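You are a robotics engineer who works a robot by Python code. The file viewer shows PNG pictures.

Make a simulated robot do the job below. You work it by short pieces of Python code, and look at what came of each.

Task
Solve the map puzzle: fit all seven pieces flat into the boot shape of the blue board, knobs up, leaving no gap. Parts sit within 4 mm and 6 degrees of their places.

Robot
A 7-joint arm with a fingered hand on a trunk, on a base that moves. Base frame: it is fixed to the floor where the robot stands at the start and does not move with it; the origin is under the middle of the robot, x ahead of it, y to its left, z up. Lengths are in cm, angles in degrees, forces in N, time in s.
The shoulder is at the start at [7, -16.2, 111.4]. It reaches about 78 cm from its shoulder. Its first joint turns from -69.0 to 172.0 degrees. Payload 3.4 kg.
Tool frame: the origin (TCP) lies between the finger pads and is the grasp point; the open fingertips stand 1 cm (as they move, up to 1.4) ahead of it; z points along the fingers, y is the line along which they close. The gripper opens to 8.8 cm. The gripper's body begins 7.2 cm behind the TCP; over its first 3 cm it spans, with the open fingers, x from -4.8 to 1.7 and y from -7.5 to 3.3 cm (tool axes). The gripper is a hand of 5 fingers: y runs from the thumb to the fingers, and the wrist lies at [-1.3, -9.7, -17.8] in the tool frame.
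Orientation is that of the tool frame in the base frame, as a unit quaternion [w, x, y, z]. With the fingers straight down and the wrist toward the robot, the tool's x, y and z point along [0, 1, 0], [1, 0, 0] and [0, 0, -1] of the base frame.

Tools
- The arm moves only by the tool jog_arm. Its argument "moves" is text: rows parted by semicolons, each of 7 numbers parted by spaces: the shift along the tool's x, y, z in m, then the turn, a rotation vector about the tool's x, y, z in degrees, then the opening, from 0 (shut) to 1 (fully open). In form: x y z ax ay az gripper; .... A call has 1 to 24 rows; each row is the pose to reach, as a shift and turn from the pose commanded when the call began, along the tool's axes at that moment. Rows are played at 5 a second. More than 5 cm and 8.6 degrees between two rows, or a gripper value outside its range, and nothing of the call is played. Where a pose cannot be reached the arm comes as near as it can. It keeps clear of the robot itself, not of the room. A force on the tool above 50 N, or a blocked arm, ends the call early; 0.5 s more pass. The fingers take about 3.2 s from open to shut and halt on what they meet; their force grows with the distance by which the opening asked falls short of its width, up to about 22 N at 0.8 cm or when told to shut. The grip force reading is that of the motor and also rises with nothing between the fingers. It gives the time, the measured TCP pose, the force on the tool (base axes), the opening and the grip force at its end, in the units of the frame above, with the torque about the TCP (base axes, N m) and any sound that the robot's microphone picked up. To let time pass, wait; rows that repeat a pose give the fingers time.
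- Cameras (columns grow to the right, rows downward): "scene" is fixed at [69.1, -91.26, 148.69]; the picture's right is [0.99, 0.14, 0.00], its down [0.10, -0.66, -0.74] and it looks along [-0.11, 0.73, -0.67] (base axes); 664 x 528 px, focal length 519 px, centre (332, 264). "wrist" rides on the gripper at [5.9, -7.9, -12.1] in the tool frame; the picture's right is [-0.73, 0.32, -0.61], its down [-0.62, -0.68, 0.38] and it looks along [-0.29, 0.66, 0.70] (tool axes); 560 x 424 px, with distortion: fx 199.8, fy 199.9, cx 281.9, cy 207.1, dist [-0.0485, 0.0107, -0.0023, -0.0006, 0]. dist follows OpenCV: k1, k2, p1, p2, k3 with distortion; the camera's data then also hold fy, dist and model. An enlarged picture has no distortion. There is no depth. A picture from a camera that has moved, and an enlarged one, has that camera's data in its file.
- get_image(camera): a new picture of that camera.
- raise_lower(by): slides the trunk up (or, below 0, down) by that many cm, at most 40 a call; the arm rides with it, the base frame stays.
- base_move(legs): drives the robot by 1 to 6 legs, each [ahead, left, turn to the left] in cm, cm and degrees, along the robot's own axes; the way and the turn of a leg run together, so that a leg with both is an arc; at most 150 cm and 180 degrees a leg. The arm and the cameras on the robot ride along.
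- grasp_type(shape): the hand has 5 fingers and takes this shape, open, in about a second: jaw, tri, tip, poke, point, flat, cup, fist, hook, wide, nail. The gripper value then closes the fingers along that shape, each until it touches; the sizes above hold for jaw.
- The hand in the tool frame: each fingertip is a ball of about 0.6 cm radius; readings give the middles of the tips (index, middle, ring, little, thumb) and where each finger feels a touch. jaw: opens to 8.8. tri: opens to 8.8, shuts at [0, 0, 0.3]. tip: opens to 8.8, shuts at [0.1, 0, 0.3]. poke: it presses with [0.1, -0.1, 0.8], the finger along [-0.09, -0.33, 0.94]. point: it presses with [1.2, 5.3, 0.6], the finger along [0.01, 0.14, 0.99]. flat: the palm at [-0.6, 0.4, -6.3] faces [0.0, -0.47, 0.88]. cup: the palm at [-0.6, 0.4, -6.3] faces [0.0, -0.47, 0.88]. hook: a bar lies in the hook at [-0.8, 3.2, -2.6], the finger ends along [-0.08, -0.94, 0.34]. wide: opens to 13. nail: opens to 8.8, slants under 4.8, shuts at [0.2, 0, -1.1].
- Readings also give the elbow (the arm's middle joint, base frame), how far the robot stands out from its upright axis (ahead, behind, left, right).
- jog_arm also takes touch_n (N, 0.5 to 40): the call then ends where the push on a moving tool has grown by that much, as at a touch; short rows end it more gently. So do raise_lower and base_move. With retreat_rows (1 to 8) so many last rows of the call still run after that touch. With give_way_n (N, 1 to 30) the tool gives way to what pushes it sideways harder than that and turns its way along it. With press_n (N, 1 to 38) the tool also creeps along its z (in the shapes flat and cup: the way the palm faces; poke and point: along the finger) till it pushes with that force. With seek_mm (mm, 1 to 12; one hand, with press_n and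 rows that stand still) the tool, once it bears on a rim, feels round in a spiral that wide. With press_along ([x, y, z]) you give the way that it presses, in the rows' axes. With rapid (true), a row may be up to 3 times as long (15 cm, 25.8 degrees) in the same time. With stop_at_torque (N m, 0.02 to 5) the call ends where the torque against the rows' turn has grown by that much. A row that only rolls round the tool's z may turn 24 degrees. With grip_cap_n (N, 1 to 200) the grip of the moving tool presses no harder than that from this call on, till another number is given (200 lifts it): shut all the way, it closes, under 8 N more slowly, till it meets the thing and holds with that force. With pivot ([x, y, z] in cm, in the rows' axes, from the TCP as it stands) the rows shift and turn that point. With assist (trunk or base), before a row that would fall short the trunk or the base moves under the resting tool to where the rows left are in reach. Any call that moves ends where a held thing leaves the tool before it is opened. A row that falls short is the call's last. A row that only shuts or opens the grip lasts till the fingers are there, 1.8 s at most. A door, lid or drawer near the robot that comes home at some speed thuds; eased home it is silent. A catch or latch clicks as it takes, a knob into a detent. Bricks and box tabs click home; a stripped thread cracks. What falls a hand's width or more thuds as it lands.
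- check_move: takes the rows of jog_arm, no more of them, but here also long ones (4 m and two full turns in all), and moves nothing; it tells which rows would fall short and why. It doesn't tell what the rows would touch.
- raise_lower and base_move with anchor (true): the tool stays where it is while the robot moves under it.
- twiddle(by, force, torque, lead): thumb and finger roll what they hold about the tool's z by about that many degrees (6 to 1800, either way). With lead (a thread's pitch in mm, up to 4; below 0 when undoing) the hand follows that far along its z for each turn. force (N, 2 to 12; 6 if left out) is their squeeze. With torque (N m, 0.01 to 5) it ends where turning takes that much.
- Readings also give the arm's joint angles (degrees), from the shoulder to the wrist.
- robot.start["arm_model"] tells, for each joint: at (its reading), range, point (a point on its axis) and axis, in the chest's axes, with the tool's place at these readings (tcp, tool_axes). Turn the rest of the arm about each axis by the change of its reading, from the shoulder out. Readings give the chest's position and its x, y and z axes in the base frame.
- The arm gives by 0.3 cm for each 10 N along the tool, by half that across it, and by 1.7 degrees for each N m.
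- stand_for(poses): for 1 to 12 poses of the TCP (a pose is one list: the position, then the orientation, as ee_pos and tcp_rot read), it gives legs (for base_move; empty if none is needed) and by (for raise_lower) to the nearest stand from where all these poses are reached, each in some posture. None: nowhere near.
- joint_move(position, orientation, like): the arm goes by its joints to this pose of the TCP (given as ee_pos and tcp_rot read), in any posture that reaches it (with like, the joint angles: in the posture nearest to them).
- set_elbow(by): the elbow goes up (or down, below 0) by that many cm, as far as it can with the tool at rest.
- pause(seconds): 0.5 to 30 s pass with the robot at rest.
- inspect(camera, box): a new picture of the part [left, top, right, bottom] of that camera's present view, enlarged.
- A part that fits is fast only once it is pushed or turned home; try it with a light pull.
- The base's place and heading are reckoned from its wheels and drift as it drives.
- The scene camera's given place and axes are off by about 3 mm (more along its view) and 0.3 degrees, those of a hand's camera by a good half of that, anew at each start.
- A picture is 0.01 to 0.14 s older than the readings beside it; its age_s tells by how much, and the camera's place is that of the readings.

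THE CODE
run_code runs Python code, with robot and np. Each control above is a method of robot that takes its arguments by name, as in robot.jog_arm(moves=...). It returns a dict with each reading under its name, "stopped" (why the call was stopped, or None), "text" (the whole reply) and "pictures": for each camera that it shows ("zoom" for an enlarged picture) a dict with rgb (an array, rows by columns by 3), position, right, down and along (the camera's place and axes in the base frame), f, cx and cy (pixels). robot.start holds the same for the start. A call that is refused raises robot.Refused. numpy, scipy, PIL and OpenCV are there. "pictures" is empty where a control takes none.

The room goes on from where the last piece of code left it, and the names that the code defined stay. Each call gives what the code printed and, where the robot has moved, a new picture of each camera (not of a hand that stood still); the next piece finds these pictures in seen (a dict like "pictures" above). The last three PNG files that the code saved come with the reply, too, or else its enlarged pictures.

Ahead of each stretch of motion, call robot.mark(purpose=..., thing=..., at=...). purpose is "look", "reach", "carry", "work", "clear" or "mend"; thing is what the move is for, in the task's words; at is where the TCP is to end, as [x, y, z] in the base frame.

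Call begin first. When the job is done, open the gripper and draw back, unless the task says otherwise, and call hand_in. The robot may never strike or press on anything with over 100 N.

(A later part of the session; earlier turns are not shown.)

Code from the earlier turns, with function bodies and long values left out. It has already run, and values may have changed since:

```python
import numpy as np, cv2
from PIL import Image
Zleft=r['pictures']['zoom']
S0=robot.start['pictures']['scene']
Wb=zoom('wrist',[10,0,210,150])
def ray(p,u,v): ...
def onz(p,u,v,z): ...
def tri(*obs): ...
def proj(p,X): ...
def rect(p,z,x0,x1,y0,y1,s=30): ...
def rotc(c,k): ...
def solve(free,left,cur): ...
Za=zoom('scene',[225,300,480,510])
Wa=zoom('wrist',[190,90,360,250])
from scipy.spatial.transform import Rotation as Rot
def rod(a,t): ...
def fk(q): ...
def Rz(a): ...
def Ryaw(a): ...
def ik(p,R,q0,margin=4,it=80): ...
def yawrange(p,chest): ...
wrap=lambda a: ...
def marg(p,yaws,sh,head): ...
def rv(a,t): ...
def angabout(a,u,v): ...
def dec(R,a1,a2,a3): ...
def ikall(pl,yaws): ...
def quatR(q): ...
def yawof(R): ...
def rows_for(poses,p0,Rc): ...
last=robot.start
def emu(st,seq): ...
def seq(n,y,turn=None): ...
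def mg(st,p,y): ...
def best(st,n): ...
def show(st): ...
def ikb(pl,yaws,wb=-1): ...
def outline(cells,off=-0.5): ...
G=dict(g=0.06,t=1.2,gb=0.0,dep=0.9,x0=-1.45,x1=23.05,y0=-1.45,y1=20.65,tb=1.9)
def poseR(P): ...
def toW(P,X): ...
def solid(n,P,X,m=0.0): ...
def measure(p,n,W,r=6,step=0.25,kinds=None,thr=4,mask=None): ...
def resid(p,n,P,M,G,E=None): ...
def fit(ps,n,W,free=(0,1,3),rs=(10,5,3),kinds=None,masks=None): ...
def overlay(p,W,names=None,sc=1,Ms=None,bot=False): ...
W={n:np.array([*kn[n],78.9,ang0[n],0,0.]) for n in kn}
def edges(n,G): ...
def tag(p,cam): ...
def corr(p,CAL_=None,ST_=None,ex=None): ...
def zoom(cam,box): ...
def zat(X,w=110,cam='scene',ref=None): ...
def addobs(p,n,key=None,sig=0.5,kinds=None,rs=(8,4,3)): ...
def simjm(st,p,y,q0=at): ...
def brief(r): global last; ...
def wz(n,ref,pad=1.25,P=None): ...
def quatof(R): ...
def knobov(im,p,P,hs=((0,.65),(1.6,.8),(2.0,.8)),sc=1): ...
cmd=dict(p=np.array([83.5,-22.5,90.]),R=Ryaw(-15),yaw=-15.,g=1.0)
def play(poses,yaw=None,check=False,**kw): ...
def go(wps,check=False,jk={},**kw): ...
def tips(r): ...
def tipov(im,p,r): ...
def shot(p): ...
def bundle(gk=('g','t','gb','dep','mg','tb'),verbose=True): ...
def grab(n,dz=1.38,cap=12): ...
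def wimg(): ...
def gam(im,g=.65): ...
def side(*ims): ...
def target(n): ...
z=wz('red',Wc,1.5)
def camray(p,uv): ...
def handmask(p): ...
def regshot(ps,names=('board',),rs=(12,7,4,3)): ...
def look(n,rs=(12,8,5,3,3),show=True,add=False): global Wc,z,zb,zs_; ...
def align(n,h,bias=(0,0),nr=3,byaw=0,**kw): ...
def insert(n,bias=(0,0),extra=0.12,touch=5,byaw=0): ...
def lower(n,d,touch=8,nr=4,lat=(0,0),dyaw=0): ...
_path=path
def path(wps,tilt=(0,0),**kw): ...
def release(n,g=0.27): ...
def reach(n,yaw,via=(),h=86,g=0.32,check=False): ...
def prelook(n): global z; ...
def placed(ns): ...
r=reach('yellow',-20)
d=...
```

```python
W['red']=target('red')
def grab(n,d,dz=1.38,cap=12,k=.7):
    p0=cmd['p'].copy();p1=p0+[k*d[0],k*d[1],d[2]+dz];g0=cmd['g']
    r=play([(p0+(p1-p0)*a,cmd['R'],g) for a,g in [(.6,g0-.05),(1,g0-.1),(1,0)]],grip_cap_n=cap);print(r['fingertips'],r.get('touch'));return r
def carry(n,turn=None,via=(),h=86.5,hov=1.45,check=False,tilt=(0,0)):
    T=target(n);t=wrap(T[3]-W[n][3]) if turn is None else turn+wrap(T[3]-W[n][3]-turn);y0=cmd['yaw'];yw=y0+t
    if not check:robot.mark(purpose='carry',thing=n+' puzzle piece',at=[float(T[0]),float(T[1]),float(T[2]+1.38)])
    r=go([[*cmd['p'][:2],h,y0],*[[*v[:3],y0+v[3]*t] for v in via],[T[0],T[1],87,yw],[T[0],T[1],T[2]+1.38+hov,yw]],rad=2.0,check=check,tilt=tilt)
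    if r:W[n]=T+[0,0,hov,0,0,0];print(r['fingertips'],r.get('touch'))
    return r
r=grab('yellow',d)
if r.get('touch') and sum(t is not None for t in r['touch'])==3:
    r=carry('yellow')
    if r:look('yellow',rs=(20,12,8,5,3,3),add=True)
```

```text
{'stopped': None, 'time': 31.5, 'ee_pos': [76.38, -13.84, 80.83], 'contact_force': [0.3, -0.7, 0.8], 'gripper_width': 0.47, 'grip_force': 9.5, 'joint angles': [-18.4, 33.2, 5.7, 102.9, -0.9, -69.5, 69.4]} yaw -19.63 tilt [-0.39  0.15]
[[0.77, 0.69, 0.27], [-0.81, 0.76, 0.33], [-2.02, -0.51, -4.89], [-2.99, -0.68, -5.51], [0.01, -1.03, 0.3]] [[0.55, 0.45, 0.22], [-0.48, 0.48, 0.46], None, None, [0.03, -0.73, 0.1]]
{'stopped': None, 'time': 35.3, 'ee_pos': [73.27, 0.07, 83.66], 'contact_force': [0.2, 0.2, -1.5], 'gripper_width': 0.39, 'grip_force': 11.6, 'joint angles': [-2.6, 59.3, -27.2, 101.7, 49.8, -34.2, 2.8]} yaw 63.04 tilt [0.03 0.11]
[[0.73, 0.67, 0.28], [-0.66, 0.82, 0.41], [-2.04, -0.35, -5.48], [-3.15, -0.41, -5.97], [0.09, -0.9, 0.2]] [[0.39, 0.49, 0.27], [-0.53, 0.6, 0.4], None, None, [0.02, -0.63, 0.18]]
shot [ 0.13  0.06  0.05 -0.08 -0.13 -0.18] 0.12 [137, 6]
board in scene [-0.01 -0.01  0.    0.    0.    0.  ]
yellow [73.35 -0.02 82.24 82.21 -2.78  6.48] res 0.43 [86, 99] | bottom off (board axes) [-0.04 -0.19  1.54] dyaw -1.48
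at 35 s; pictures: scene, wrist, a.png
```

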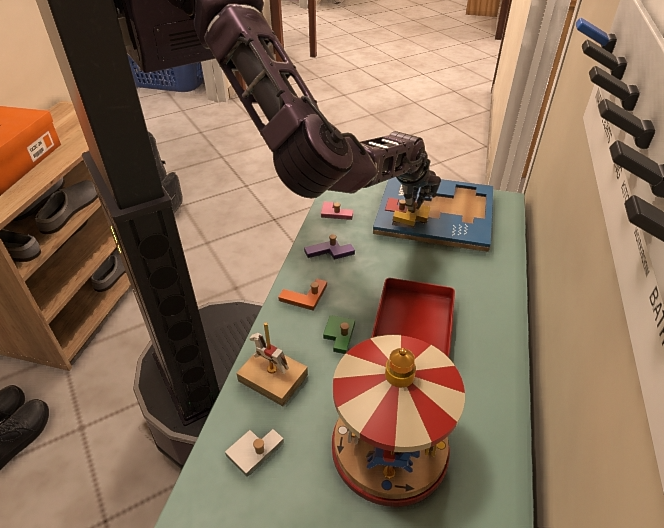

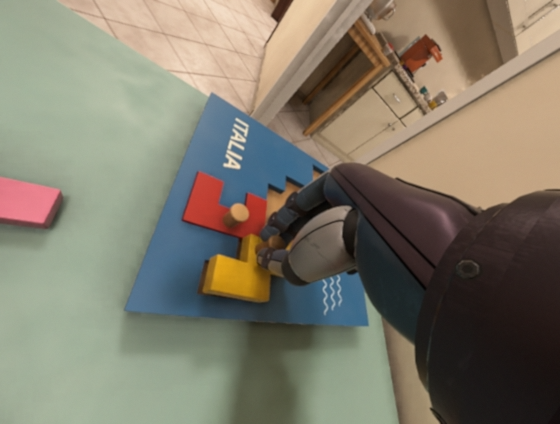

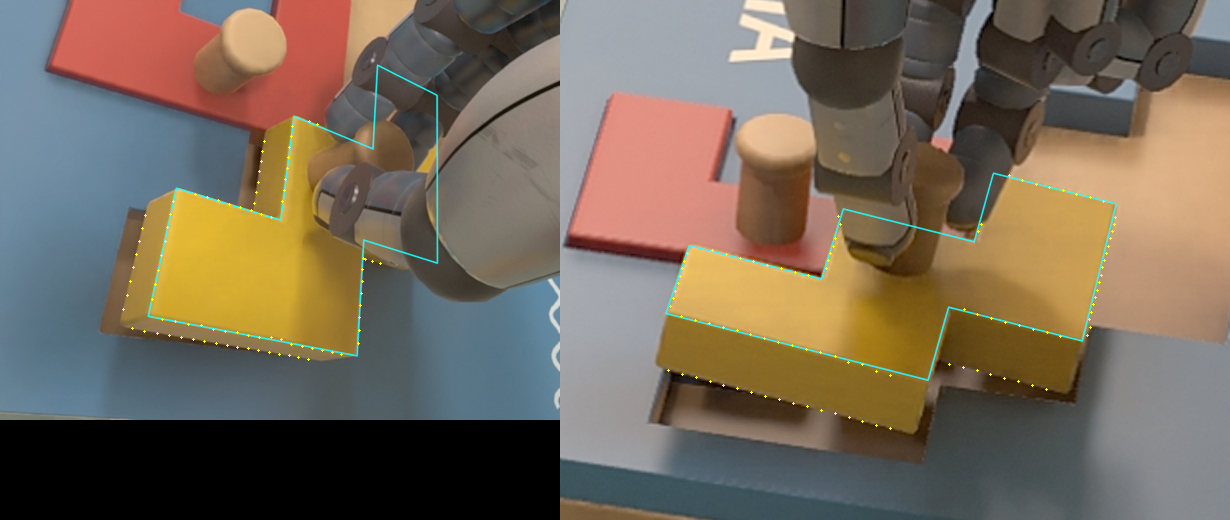

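```python
INH=[]
def inhand(n):
    R=quatR(last['tcp_rot']);v=Rot.from_matrix(R.T@Rot.from_rotvec([*W[n][4:],0],degrees=True).as_matrix()@Ryaw(yawof(R))).as_rotvec(degrees=True)
    o=R.T@(W[n][:3]-last['ee_pos']);print('in hand',o,v,'ee-cmd',last['ee_pos']-cmd['p']);INH.append((o,v))
inhand('yellow')
r=align('yellow',G['t']+0.14,bias=(0.05,0));look('yellow');inhand('yellow')
```

```text
in hand [-0.11 -0.05  1.42] [5.53 4.49 0.01] ee-cmd [-0.01 -0.04  0.12]
shift [-0.18  0.05 -0.27] turn [ 2.86 -6.45  1.47]
{'stopped': None, 'time': 36.4, 'ee_pos': [72.97, 0.07, 83.49], 'contact_force': [0.1, 0.4, 0.3], 'gripper_width': 0.39, 'grip_force': 11.6, 'joint angles': [-8.5, 57.5, -23.5, 103.4, 40.3, -28.4, 4.5]} yaw 64.41 tilt [6.29 2.91]
shot [ 0.2  -0.04  0.04 -0.09  0.12 -0.18] 0.14 [144, 7]
board in scene [-0.01 -0.    0.   -0.    0.    0.  ]
yellow [73.3   0.17 81.96 83.56  0.09  0.36] res 0.36 [86, 82] | bottom off (board axes) [0.01 0.07 1.25] dyaw -0.12
in hand [-0.13  0.09  1.56] [5.43 4.8  0.01] ee-cmd [-0.13 -0.09  0.22]
at 36 s; pictures: scene, wrist, a.png
```

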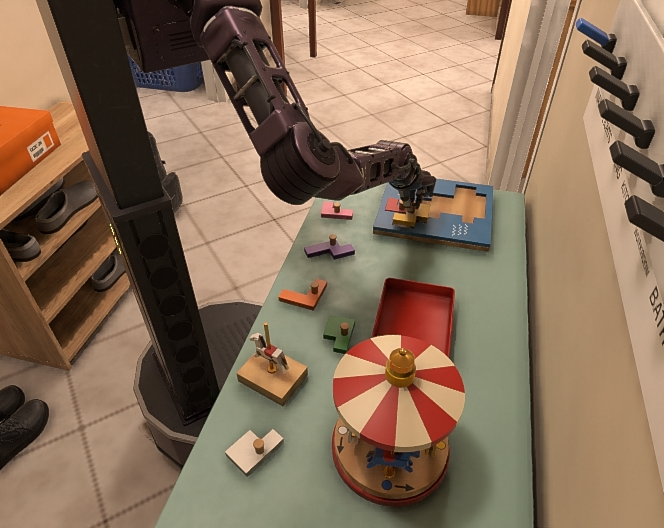

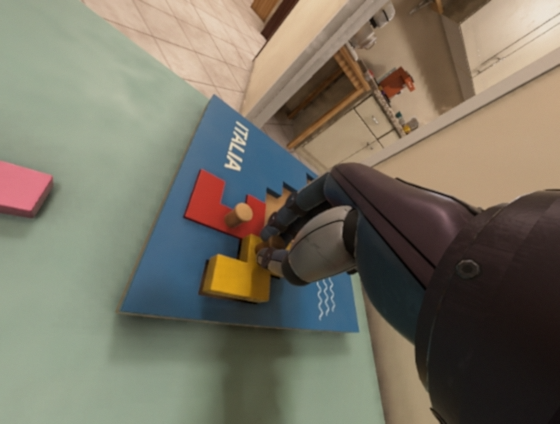

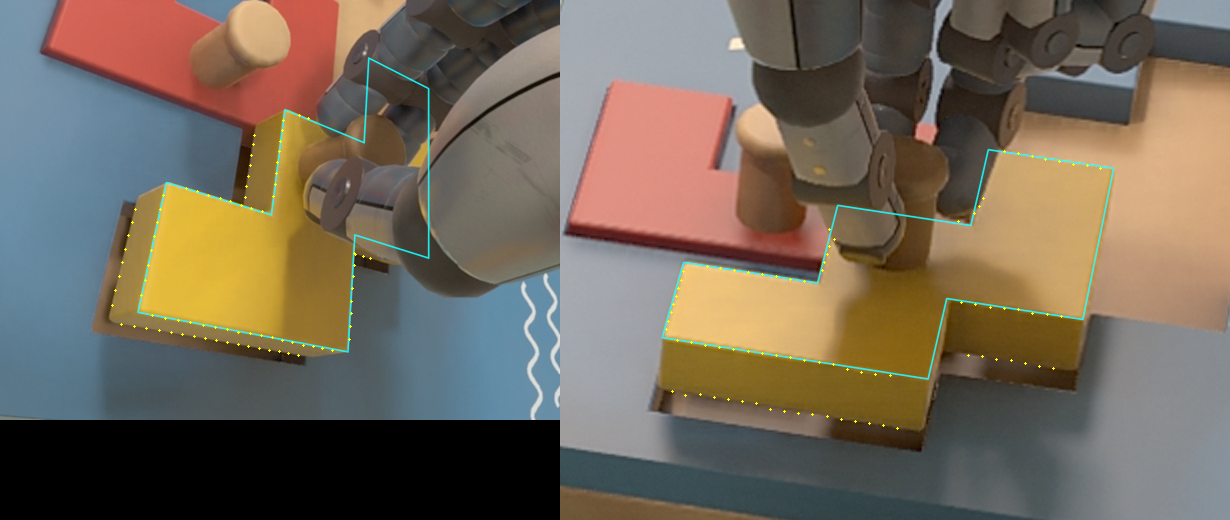

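```python
r=insert('yellow',bias=(0,0),touch=8,extra=0.08);look('yellow')
```

```text
shift [-0.03 -0.06 -1.33] turn [-0.09 -0.36  0.12]
{'stopped': None, 'time': 37.9, 'ee_pos': [73.07, 0.17, 82.17], 'contact_force': [-0.4, -0.3, 1.5], 'gripper_width': 0.42, 'grip_force': 11.9, 'joint angles': [-7.7, 56.3, -25.2, 100.8, 40.4, -26.2, 2.6]} yaw 64.88 tilt [6.77 3.06]
shot [ 0.16  0.08  0.14  0.16 -0.3  -0.37] 0.32 [120, 7]
board in scene [-0.01  0.01  0.   -0.05  0.    0.  ]
yellow [73.37  0.15 80.72 83.9  -0.07  0.29] res 0.34 [49, 54] | bottom off (board axes) [0.08 0.05 0.01] dyaw 0.22
at 38 s; pictures: scene, wrist, a.png
```

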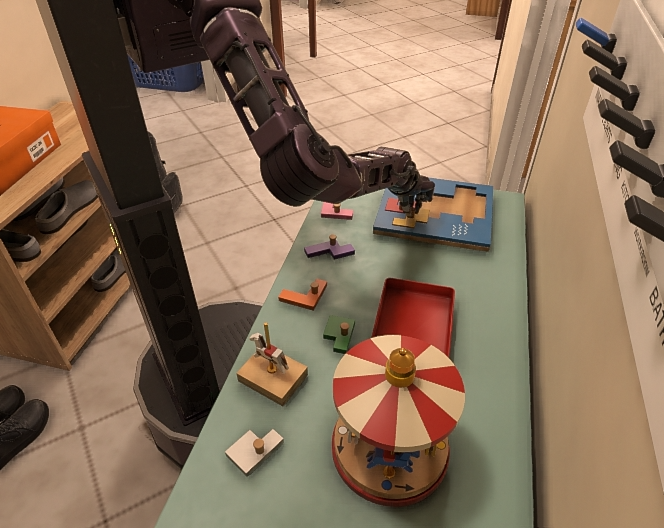

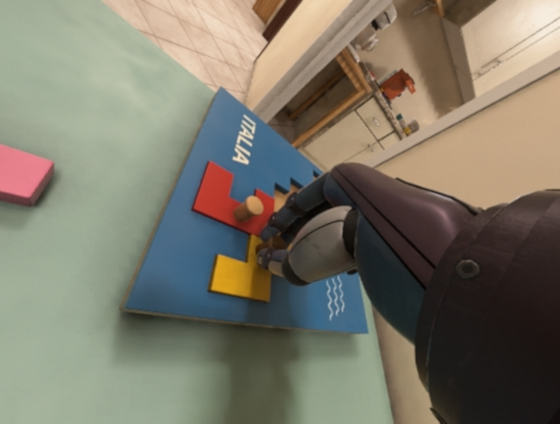

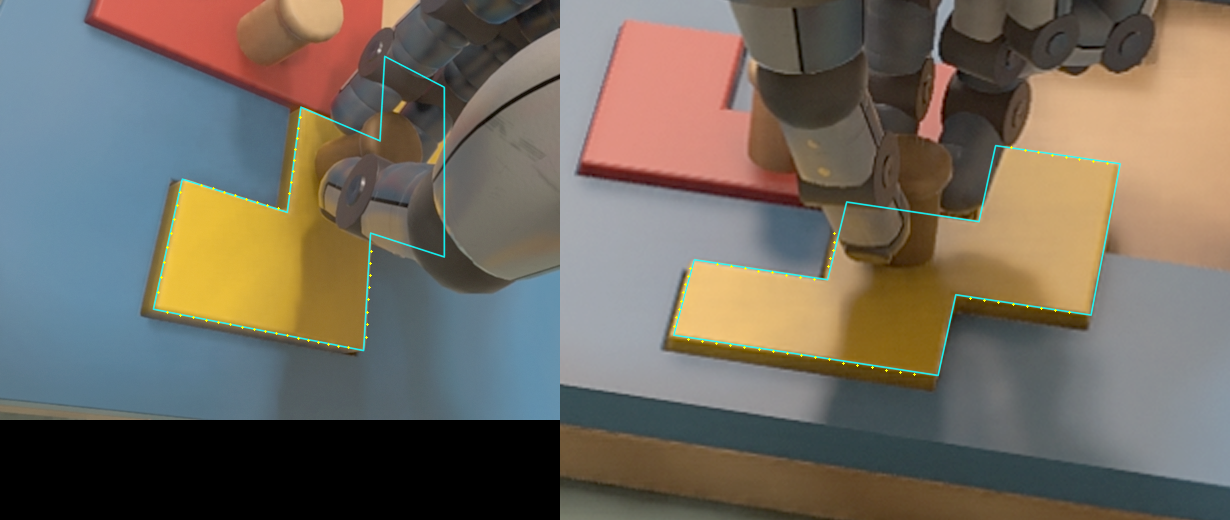

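```python
tag(Zleft,'scene');corr(Wb);tag(Za,'scene');Wa['cam']='wrist';Wa['stand']=0;Wa['raw']={k:np.array(Wa[k],float) for k in('position','right','down','along')};corr(Wa)
tc=tri((Zleft,520,282),(Wb,504,348))[0];e1=onz(Zleft,511,292,tc[2]);e2=onz(Zleft,473,452,tc[2]);print(tc,e1,e2,W['green'],'pole',tri((Za,114,60),(Wa,216,305))[0])
gap=abs(np.cross((e2-e1)/np.linalg.norm(e2-e1),np.r_[W['green'][:2],tc[2]]-e1)[2]);print(gap)
reach('green',5,check=True)
if gap>4.4:
    release('yellow',0.25);r=reach('green',5,g=0.29)
    if r: d=prelook('green');print(r['elbow'])
```

```text
[ 69.4  -20.12  80.88] [ 68.89 -21.12  80.88] [ 67.66 -34.31  80.88] [ 62.92 -33.3   79.33  -5.94   0.     0.  ] pole [ 52.54 -43.4   91.61]
4.8113194143866425
16 rows: every row is in reach
{'stopped': None, 'time': 39.4, 'ee_pos': [72.9, 0.01, 82.13], 'contact_force': [0.0, -0.2, 0.2], 'gripper_width': 2.28, 'grip_force': 0.0, 'joint angles': [-7.9, 56.2, -25.2, 100.7, 40.3, -26.0, 2.6]} yaw 64.88 tilt [6.77 3.06]
[[0.68, 1.67, 0.37], [-0.87, 1.72, 0.34], [-2.07, -0.44, -4.64], [-2.94, -0.8, -5.39], [0.01, -1.81, 0.29]] None
{'stopped': None, 'time': 43.2, 'ee_pos': [62.88, -33.33, 81.11], 'contact_force': [-0.7, 0.5, -0.5], 'gripper_width': 2.47, 'grip_force': 0.1, 'joint angles': [-56.2, 19.3, 41.0, 101.8, 49.6, -30.1, -2.8]} yaw 5.43 tilt [0.08 0.08]
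seen-model [-0.15  0.01  0.   -0.25  0.    0.  ] 0.4440872697291509 51
knob in tool [ 0.05 -0.11  1.78] world [-0.11  0.04 -1.78] ee-cmd [-0.04 -0.03  0.08]
[29.96, -34.35, 110.87]
at 43 s; pictures: scene, wrist, a.png
```

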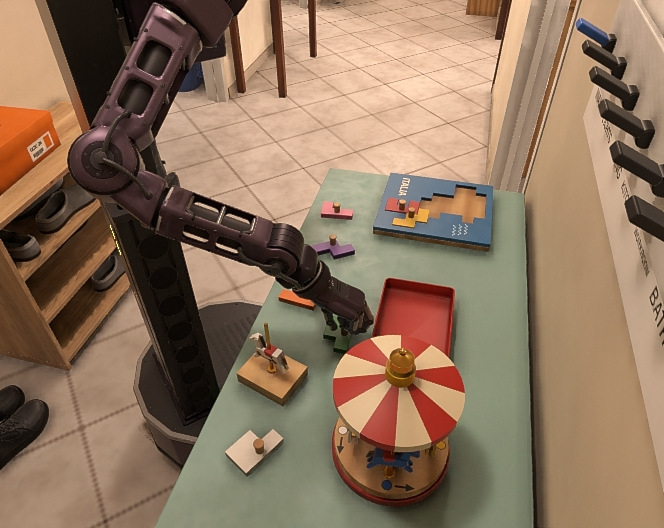

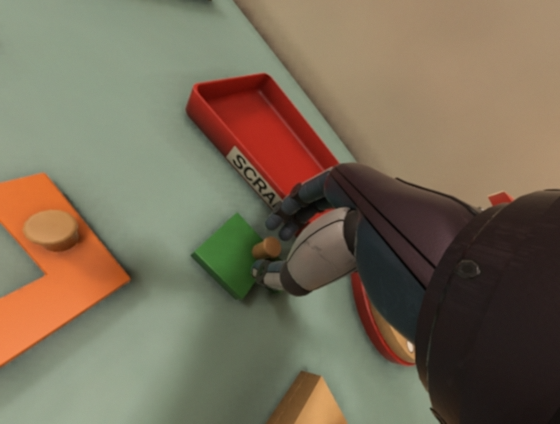

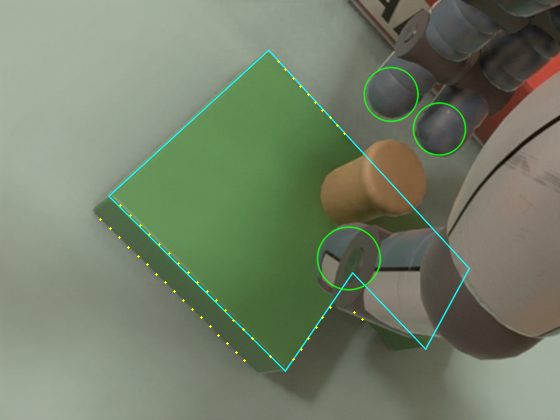

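```python
placed(['red','yellow'])
def carry(n,turn=None,via=(),h=86.5,hov=1.65,check=False,tilt=(-5,-4),dy=1.6):
    T=target(n);t=wrap(T[3]-W[n][3]) if turn is None else turn+wrap(T[3]-W[n][3]-turn);y0=cmd['yaw'];t+=dy;yw=y0+t
    p=T[:3]+[0,0,hov]-Ryaw(yw)@Rot.from_rotvec([*tilt,0],degrees=True).as_matrix()@[-0.1,0.02,1.42]
    if not check:robot.mark(purpose='carry',thing=n+' puzzle piece',at=[float(p[0]),float(p[1]),float(p[2]-hov)])
    r=go([[*cmd['p'][:2],h,y0],*[[*v[:3],y0+v[3]*t] for v in via],[p[0],p[1],87.5,yw],[*p,yw]],rad=2.0,check=check,tilt=tilt)
    if r:W[n]=T+[0,0,hov,0,0,0];print(r['fingertips'],r.get('touch'))
    return r
def ok3(r): return bool(r.get('touch')) and sum(t is not None for t in r['touch'])==3
carry('green',check=True)
r=grab('green',d)
if ok3(r):
    r=carry('green')
    if r:look('green',rs=(20,12,8,5,3,3),add=True);inhand('green')
```

```text
board [-0.01  0.    0.   -0.02  0.    0.  ]
red [ 0.02 -0.02  0.  ] -0.02 0.14 60
yellow [ 0.   -0.02  0.  ] 0.05 0.09 57
17 rows: every row is in reach
{'stopped': None, 'time': 45.9, 'ee_pos': [62.8, -33.32, 80.59], 'contact_force': [0.8, -0.2, 0.1], 'gripper_width': 0.45, 'grip_force': 8.2, 'joint angles': [-56.0, 19.3, 40.6, 101.1, 49.6, -29.6, -3.1]} yaw 5.43 tilt [0.08 0.08]
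[[0.65, 0.91, 0.4], [-0.78, 0.9, 0.23], [-2.1, -0.56, -5.38], [-3.02, -0.63, -5.83], [-0.05, -0.91, 0.15]] [[0.46, 0.63, 0.21], [-0.48, 0.56, 0.36], None, None, [0.02, -0.54, 0.24]]
{'stopped': None, 'time': 50.7, 'ee_pos': [78.37, 4.64, 83.69], 'contact_force': [0.2, 0.0, 0.2], 'gripper_width': 0.35, 'grip_force': 12.8, 'joint angles': [2.6, 12.7, -0.4, 98.7, -14.6, -68.8, 37.0]} yaw 6.09 tilt [ 5.27 -3.2 ]
[[0.85, 0.88, 0.47], [-0.79, 0.85, 0.22], [-2.08, -0.41, -5.53], [-3.11, -0.49, -5.88], [0.02, -0.88, 0.25]] [[0.56, 0.66, 0.31], [-0.43, 0.57, 0.5], None, None, [0.0, -0.58, 0.18]]
shot [-0.03  0.04 -0.14 -0.14 -0.07 -0.06] 0.14 [287, 28]
board in scene [ 0.   -0.    0.    0.01  0.    0.  ]
green [78.76  4.52 82.5  -2.89 -3.38 -3.32] res 0.38 [81, 79] | bottom off (board axes) [0.23 0.13 1.79] dyaw 3.43
in hand [-0.08  0.27  1.23] [ 1.97  0.04 -0.06] ee-cmd [-0.04  0.11 -0.07]
at 51 s; pictures: scene, wrist, b.png, a.png
```

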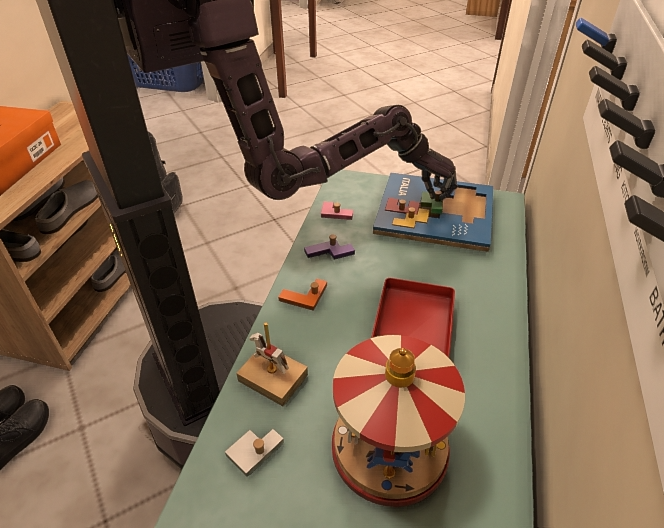

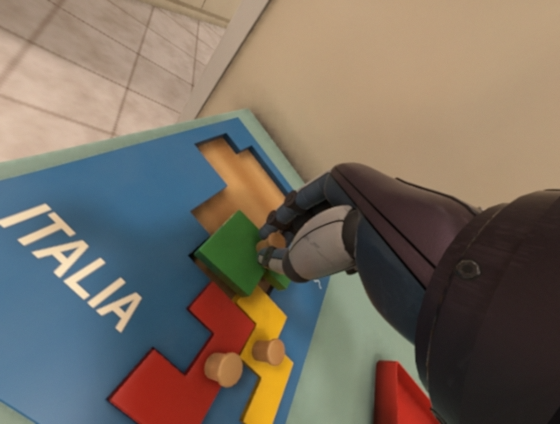

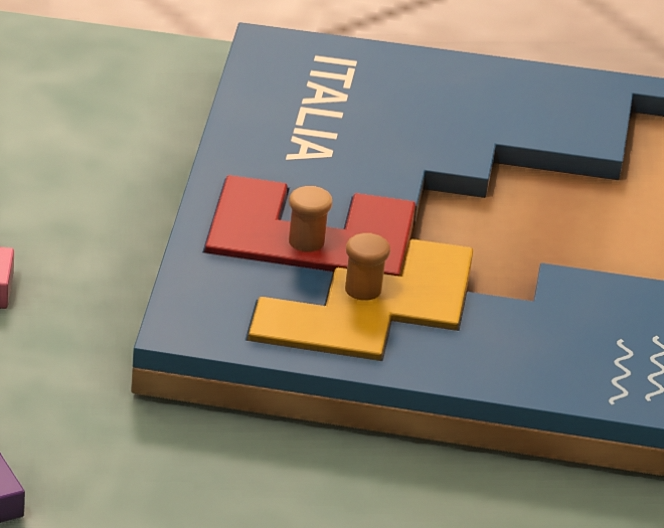

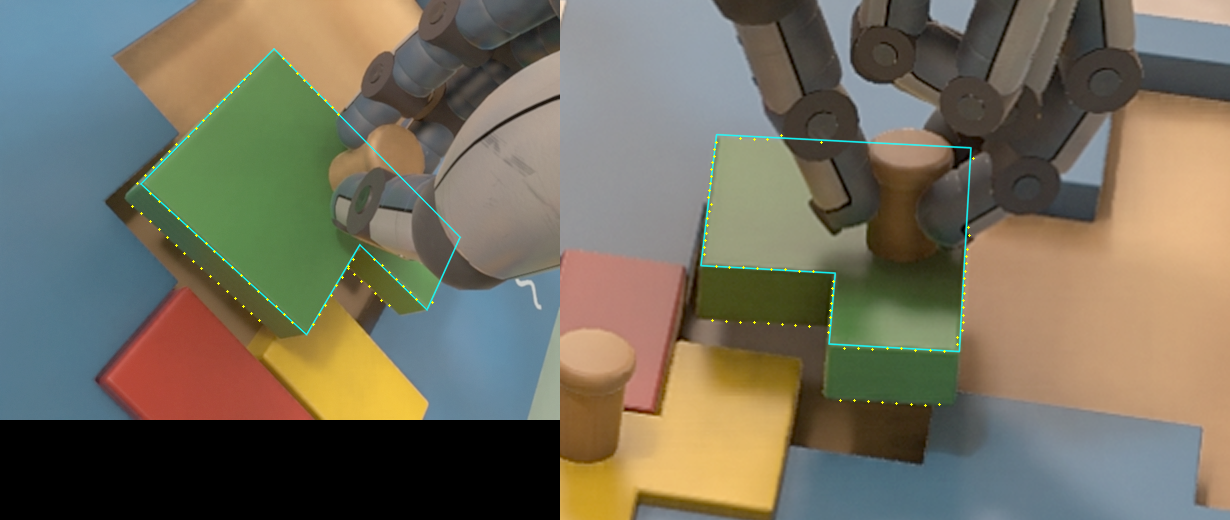

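```python
r=align('green',G['t']+0.14,bias=(0,0));look('green');inhand('green')
```

```text
shift [-0.11 -0.22 -0.49] turn [ 3.48  3.22 -3.43]
{'stopped': None, 'time': 51.7, 'ee_pos': [78.24, 4.32, 83.26], 'contact_force': [0.8, 0.0, -0.1], 'gripper_width': 0.3, 'grip_force': 12.1, 'joint angles': [2.8, 12.2, 2.0, 98.2, -11.3, -69.7, 38.1]} yaw 3.08 tilt [ 2.11 -0.11]
shot [ 0.02 -0.06  0.04  0.01 -0.16  0.07] 0.17 [276, 19]
board in scene [ 0.   -0.01  0.    0.02  0.    0.  ]
green [78.46  4.38 82.08 -6.93  1.32  0.34] res 0.27 [61, 61] | bottom off (board axes) [-0.13  0.04  1.37] dyaw -0.62
in hand [0.05 0.18 1.19] [2.37 1.56 0.02] ee-cmd [-0.06  0.   -0.01]
at 52 s; pictures: scene, wrist, a.png
```

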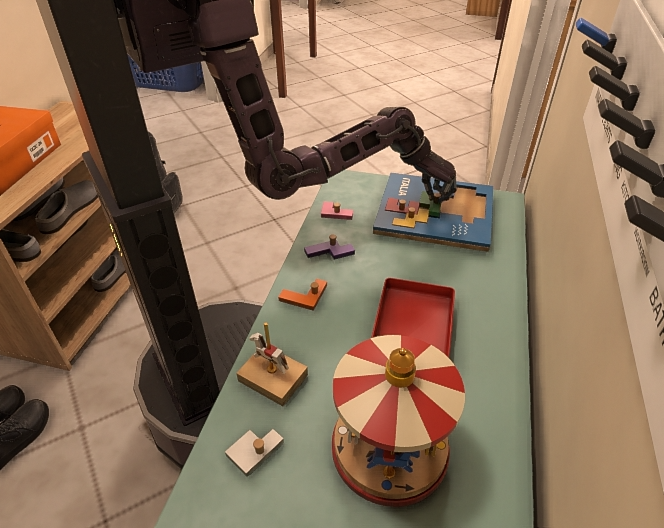

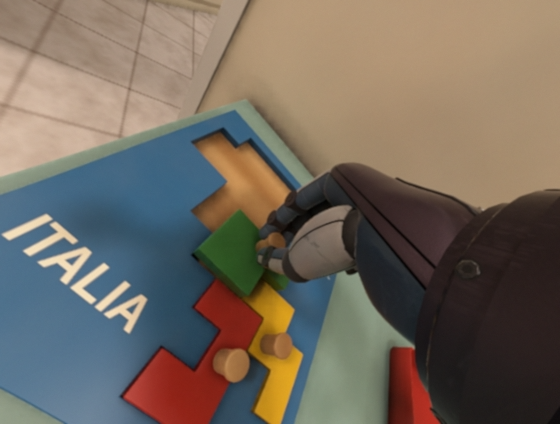

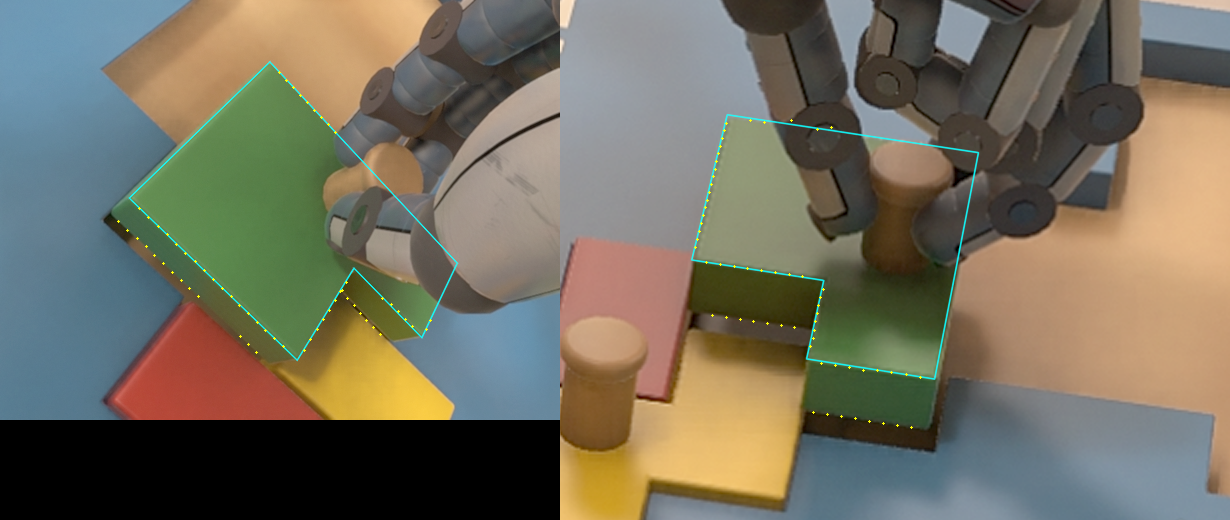

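```python
r=insert('green',bias=(-0.01,-0.01),touch=8,extra=0.08);look('green')
```

```text
shift [ 0.1  -0.01 -1.45] turn [-1.32 -0.35  0.62]
{'stopped': None, 'time': 53.2, 'ee_pos': [78.42, 4.28, 82.0], 'contact_force': [-0.2, -0.2, 2.8], 'gripper_width': 0.29, 'grip_force': 12.1, 'joint angles': [3.1, 11.9, 1.3, 95.0, -12.7, -67.3, 38.4]} yaw 3.65 tilt [ 2.31 -1.22]
shot [ 0.09 -0.08  0.02 -0.02 -0.15  0.02] 0.15 [228, 13]
board in scene [ 0.   -0.01  0.    0.02  0.    0.  ]
green [78.42  4.37 80.83 -5.95  1.36 -3.96] res 0.29 [18, 19] | bottom off (board axes) [-0.08  0.03  0.12] dyaw 0.37
at 53 s; pictures: scene, wrist, a.png
```

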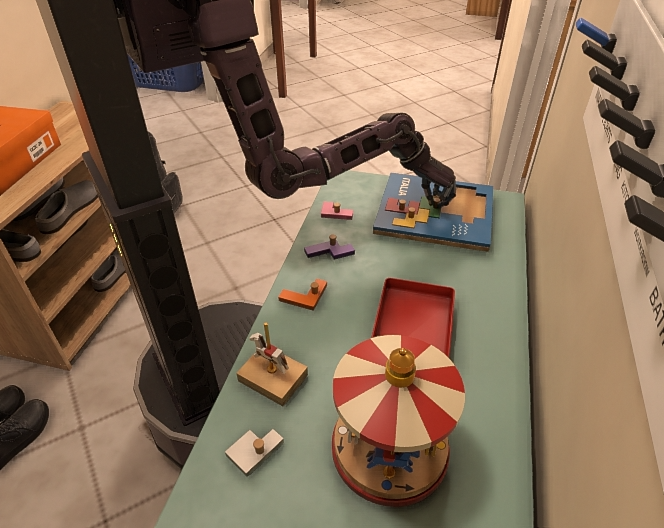

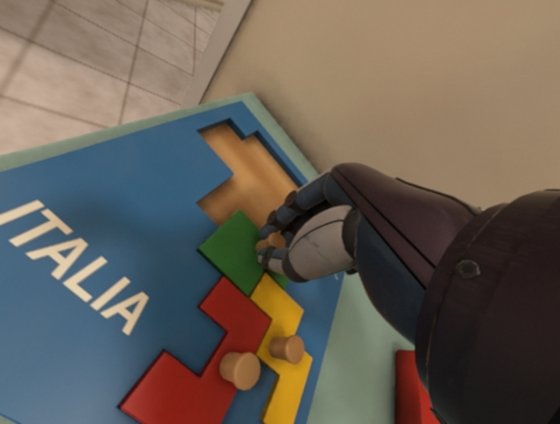

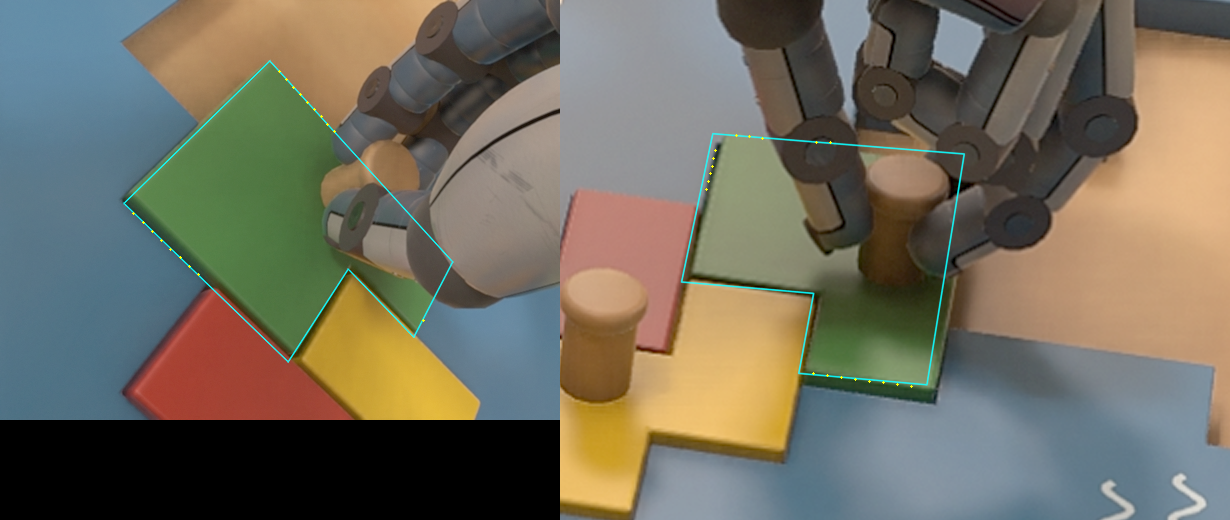

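```python
W['green']=target('green')
def RT(yaw,tilt=(0,0)): return Ryaw(yaw)@Rot.from_rotvec([*tilt,0],degrees=True).as_matrix()
def chain(n,y,turn=None,tilt=(-5,-4),via1=(),via2=()):
    T=target(n);t=wrap(T[3]-W[n][3]) if turn is None else turn;x0=np.array([*cmd['p'][:2],87]);x1=np.array([*W[n][:2],86]);x2=np.array([*T[:2],87.5]);y0=cmd['yaw']
    s=[(x0,RT(y0))]+[(x0+(x1-x0)*a,RT(y0+(y-y0)*a)) for a in(.25,.5,.75,1)]+[(x1-[0,0,5.3],RT(y)),(x1,RT(y))]+[(x1+(x2-x1)*a,RT(y+t*a)) for a in(.25,.5,.75,1)]+[(x2-[0,0,3.5],RT(y+t,tilt)),(x2-[0,0,5.4],RT(y+t,tilt))]
    print(n,y,round(y+t),robot.check_move(moves=rows_for([(p,R,0) for p,R in s],cmd['p'],cmd['R']))['text'].split('\n')[0][:170])
for y in(-45,-30,-20,-10):chain('orange',y)
for y in(185,200,210):chain('purple',y,-215.5)
for y in(170,185,195):chain('pink',y,-187)
```

```text
orange -45 51 would fall short: row 4, 5, 6, 7, 8 (row 4: the arm would meet the robot's body; short by 7.1 cm and 9.0 degrees; another posture of the arm reaches the last pose; with a
orange -30 66 every row is in reach
orange -20 76 every row is in reach
orange -10 86 every row is in reach
purple 185 -30 every row is in reach
purple 200 -16 every row is in reach
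purple 210 -6 every row is in reach
pink 170 -17 every row is in reach
pink 185 -2 every row is in reach
pink 195 8 every row is in reach
at 53 s; pictures: scene, wrist
```

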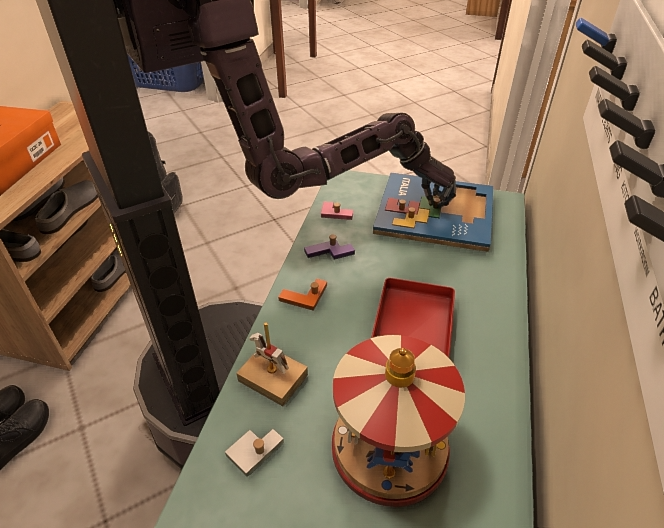

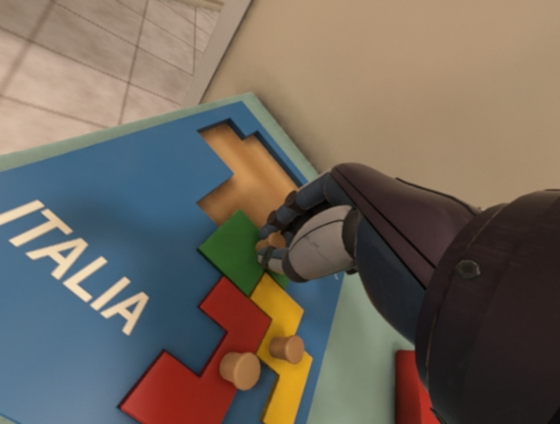

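```python
for y in(220,228):chain('purple',y,-215.5)
reach('pink',182,check=True)
release('green',0.25);r=reach('pink',182,g=0.32)
if r: d=prelook('pink');print(r['elbow']);placed(['red','yellow','green'])
```

```text
purple 220 4 every row is in reach
purple 228 12 every row is in reach
29 rows: every row is in reach
{'stopped': None, 'time': 54.6, 'ee_pos': [78.33, 4.33, 81.88], 'contact_force': [-0.5, 0.0, 0.1], 'gripper_width': 2.17, 'grip_force': 0.0, 'joint angles': [3.1, 11.9, 1.3, 94.8, -12.7, -67.2, 38.4]} yaw 3.56 tilt [ 2.23 -1.31]
[[0.76, 1.69, 0.49], [-0.71, 1.72, 0.32], [-2.02, -0.58, -4.9], [-3.07, -0.62, -5.32], [0.0, -1.73, 0.32]] None
{'stopped': None, 'time': 58.0, 'ee_pos': [66.95, 2.87, 86.55], 'contact_force': [0.2, -0.3, 0.6], 'gripper_width': 2.45, 'grip_force': 0.0, 'joint angles': [-4.8, 52.8, -16.7, 107.7, 72.9, -53.0, -44.6]} yaw 98.15 tilt [0.69 1.54]
{'stopped': None, 'time': 61.3, 'ee_pos': [56.67, 1.48, 81.19], 'contact_force': [-0.7, -0.9, 1.4], 'gripper_width': 2.57, 'grip_force': 0.2, 'joint angles': [36.5, 50.8, -77.5, 96.6, 91.4, -71.6, -107.1]} yaw -177.73 tilt [-0.17  0.16]
seen-model [-0.11 -0.04  0.   -0.05  0.    0.  ] 0.18340100312746122 71
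knob in tool [-0.11 -0.11  1.86] world [ 0.1   0.12 -1.86] ee-cmd [-0.21 -0.16  0.16]
[64.24, -19.59, 111.34]
board [ 0.01 -0.01  0.    0.03  0.    0.  ]
red [ 0.02 -0.01  0.  ] -0.08 0.22 60
yellow [ 0.01 -0.    0.  ] 0.15 0.07 49
green [0.01 0.03 0.  ] -0.38 0.08 26
at 61 s; pictures: scene, wrist, a.png, b.png
```

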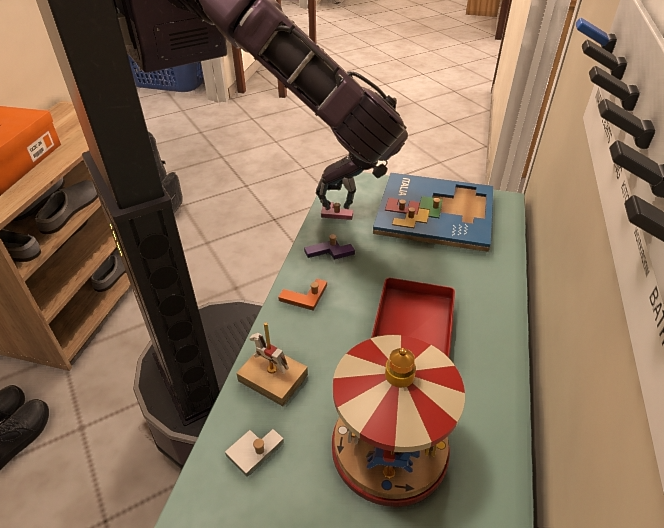

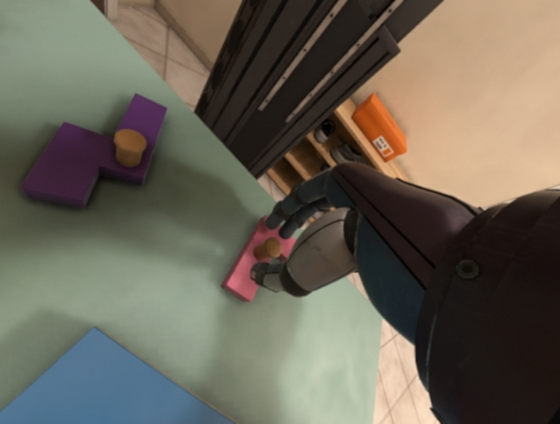

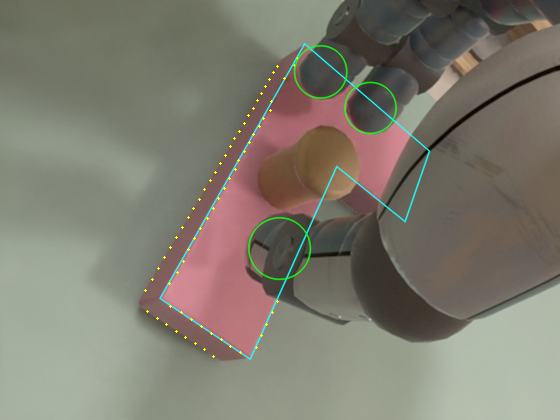

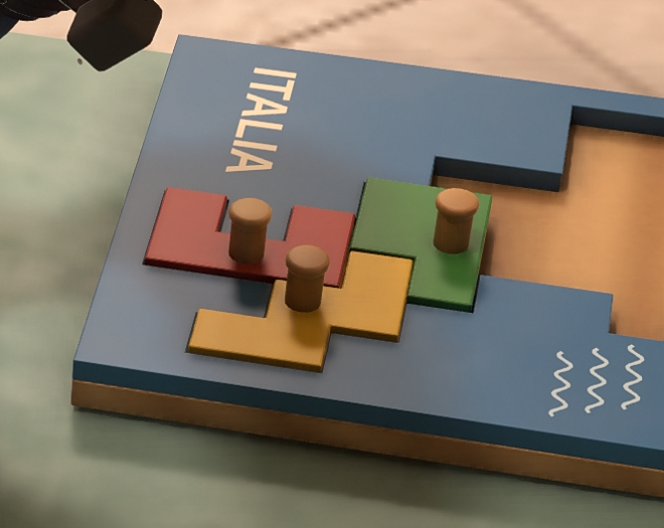

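```python
def go(wps,check=False,jk={},**kw):
    jk=dict(jk)
    for w in (7.5,8.2,9,10,11,12,13):
        ps,ys_=path(wps,w=w,**kw)
        if len(ps)<=24:break
    if w>8.3:jk['rapid']=True
    t=robot.check_move(moves=rows_for(ps,cmd['p'],cmd['R']))['text'].split('\n')[0]
    if check or not t.startswith('every'): print(len(ps),'rows, w',w,t);return None
    return play(ps,yaw=ys_[-1],**jk)
carry('pink',turn=-187,tilt=(-4,-3),h=87,check=True)
r=grab('pink',d)
if ok3(r):
    r=carry('pink',turn=-187,tilt=(-4,-3),h=87,dy=0.8)
    if r:look('pink',rs=(20,12,8,5,3,3),add=True);inhand('pink')
```

```text
24 rows, w 10 every row is in reach
{'stopped': None, 'time': 63.5, 'ee_pos': [57.0, 1.69, 80.61], 'contact_force': [0.5, 0.1, 0.0], 'gripper_width': 0.7, 'grip_force': 9.9, 'joint angles': [37.8, 50.4, -79.8, 95.5, 92.2, -70.4, -107.8]} yaw -177.89 tilt [-0.17  0.16]
[[0.82, 0.73, 0.28], [-0.82, 0.84, 0.3], [-2.17, -0.61, -5.03], [-3.07, -0.7, -5.58], [-0.04, -1.02, 0.17]] [[0.56, 0.52, 0.33], [-0.49, 0.53, 0.3], None, None, [-0.01, -0.58, 0.11]]
{'stopped': None, 'time': 68.7, 'ee_pos': [83.24, 3.97, 83.87], 'contact_force': [1.0, 0.4, 0.6], 'gripper_width': 0.57, 'grip_force': 11.5, 'joint angles': [23.0, 41.3, -42.0, 87.3, 4.7, -74.2, 80.0]} yaw -3.98 tilt [ 3.77 -3.37]
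[[0.92, 0.78, 0.25], [-0.64, 0.8, 0.33], [-2.09, -0.25, -5.57], [-3.07, -0.44, -5.94], [0.12, -0.96, 0.19]] [[0.6, 0.53, 0.31], [-0.41, 0.58, 0.37], None, None, [0.05, -0.62, 0.18]]
shot [-0.01 -0.06  0.07 -0.08 -0.01  0.03] 0.19 [294, 39]
board in scene [ 0.   -0.    0.    0.01  0.    0.  ]
pink [ 83.38   3.94  82.53 177.4   -2.56  -0.41] res 0.31 [59, 89] | bottom off (board axes) [0.04 0.07 1.82] dyaw 3.71
in hand [0.05 0.05 1.35] [ 3.41  0.58 -0.07] ee-cmd [-0.   -0.04  0.1 ]
at 69 s; pictures: scene, wrist, a.png
```

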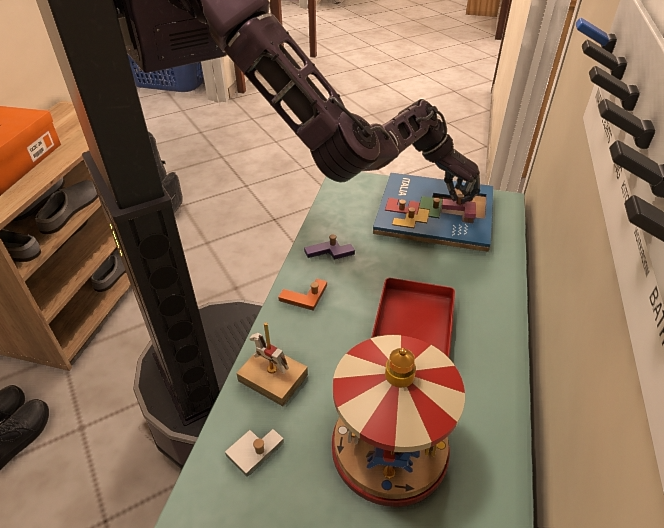

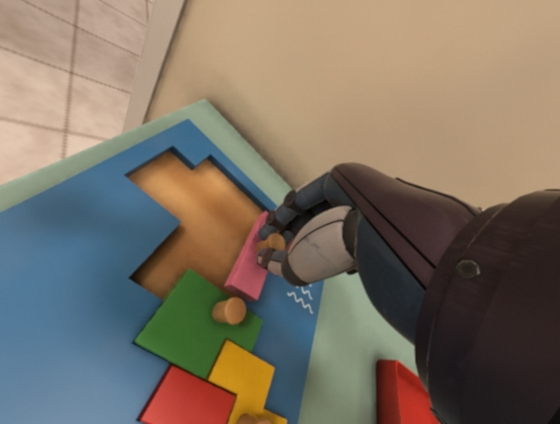

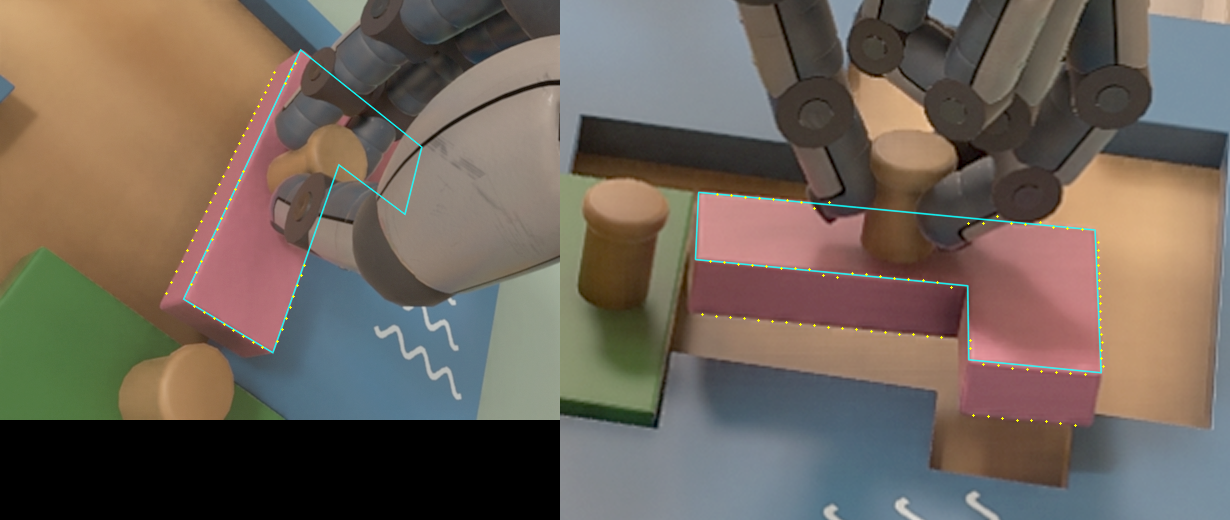

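```python
r=align('pink',G['t']+0.14,bias=(0.03,0.05));look('pink');inhand('pink')
```

```text
shift [ 0.01 -0.12 -0.55] turn [ 2.57  0.33 -3.71]
{'stopped': None, 'time': 69.7, 'ee_pos': [83.1, 3.82, 83.23], 'contact_force': [-0.7, -0.2, -0.7], 'gripper_width': 0.57, 'grip_force': 11.5, 'joint angles': [22.1, 40.4, -40.4, 86.4, 4.5, -74.0, 83.4]} yaw -7.87 tilt [ 3.26 -0.95]
shot [ 0.1   0.01  0.02 -0.11 -0.03  0.02] 0.18 [296, 40]
board in scene [ 0.   -0.01  0.    0.01  0.    0.  ]
pink [ 83.34   3.92  82.1  174.34   3.44  -2.28] res 0.38 [67, 86] | bottom off (board axes) [0.02 0.16 1.39] dyaw 0.65
in hand [0.14 0.16 1.14] [1.57 4.22 0.12] ee-cmd [-0.15 -0.07  0.01]
at 70 s; pictures: scene, wrist, a.png
```

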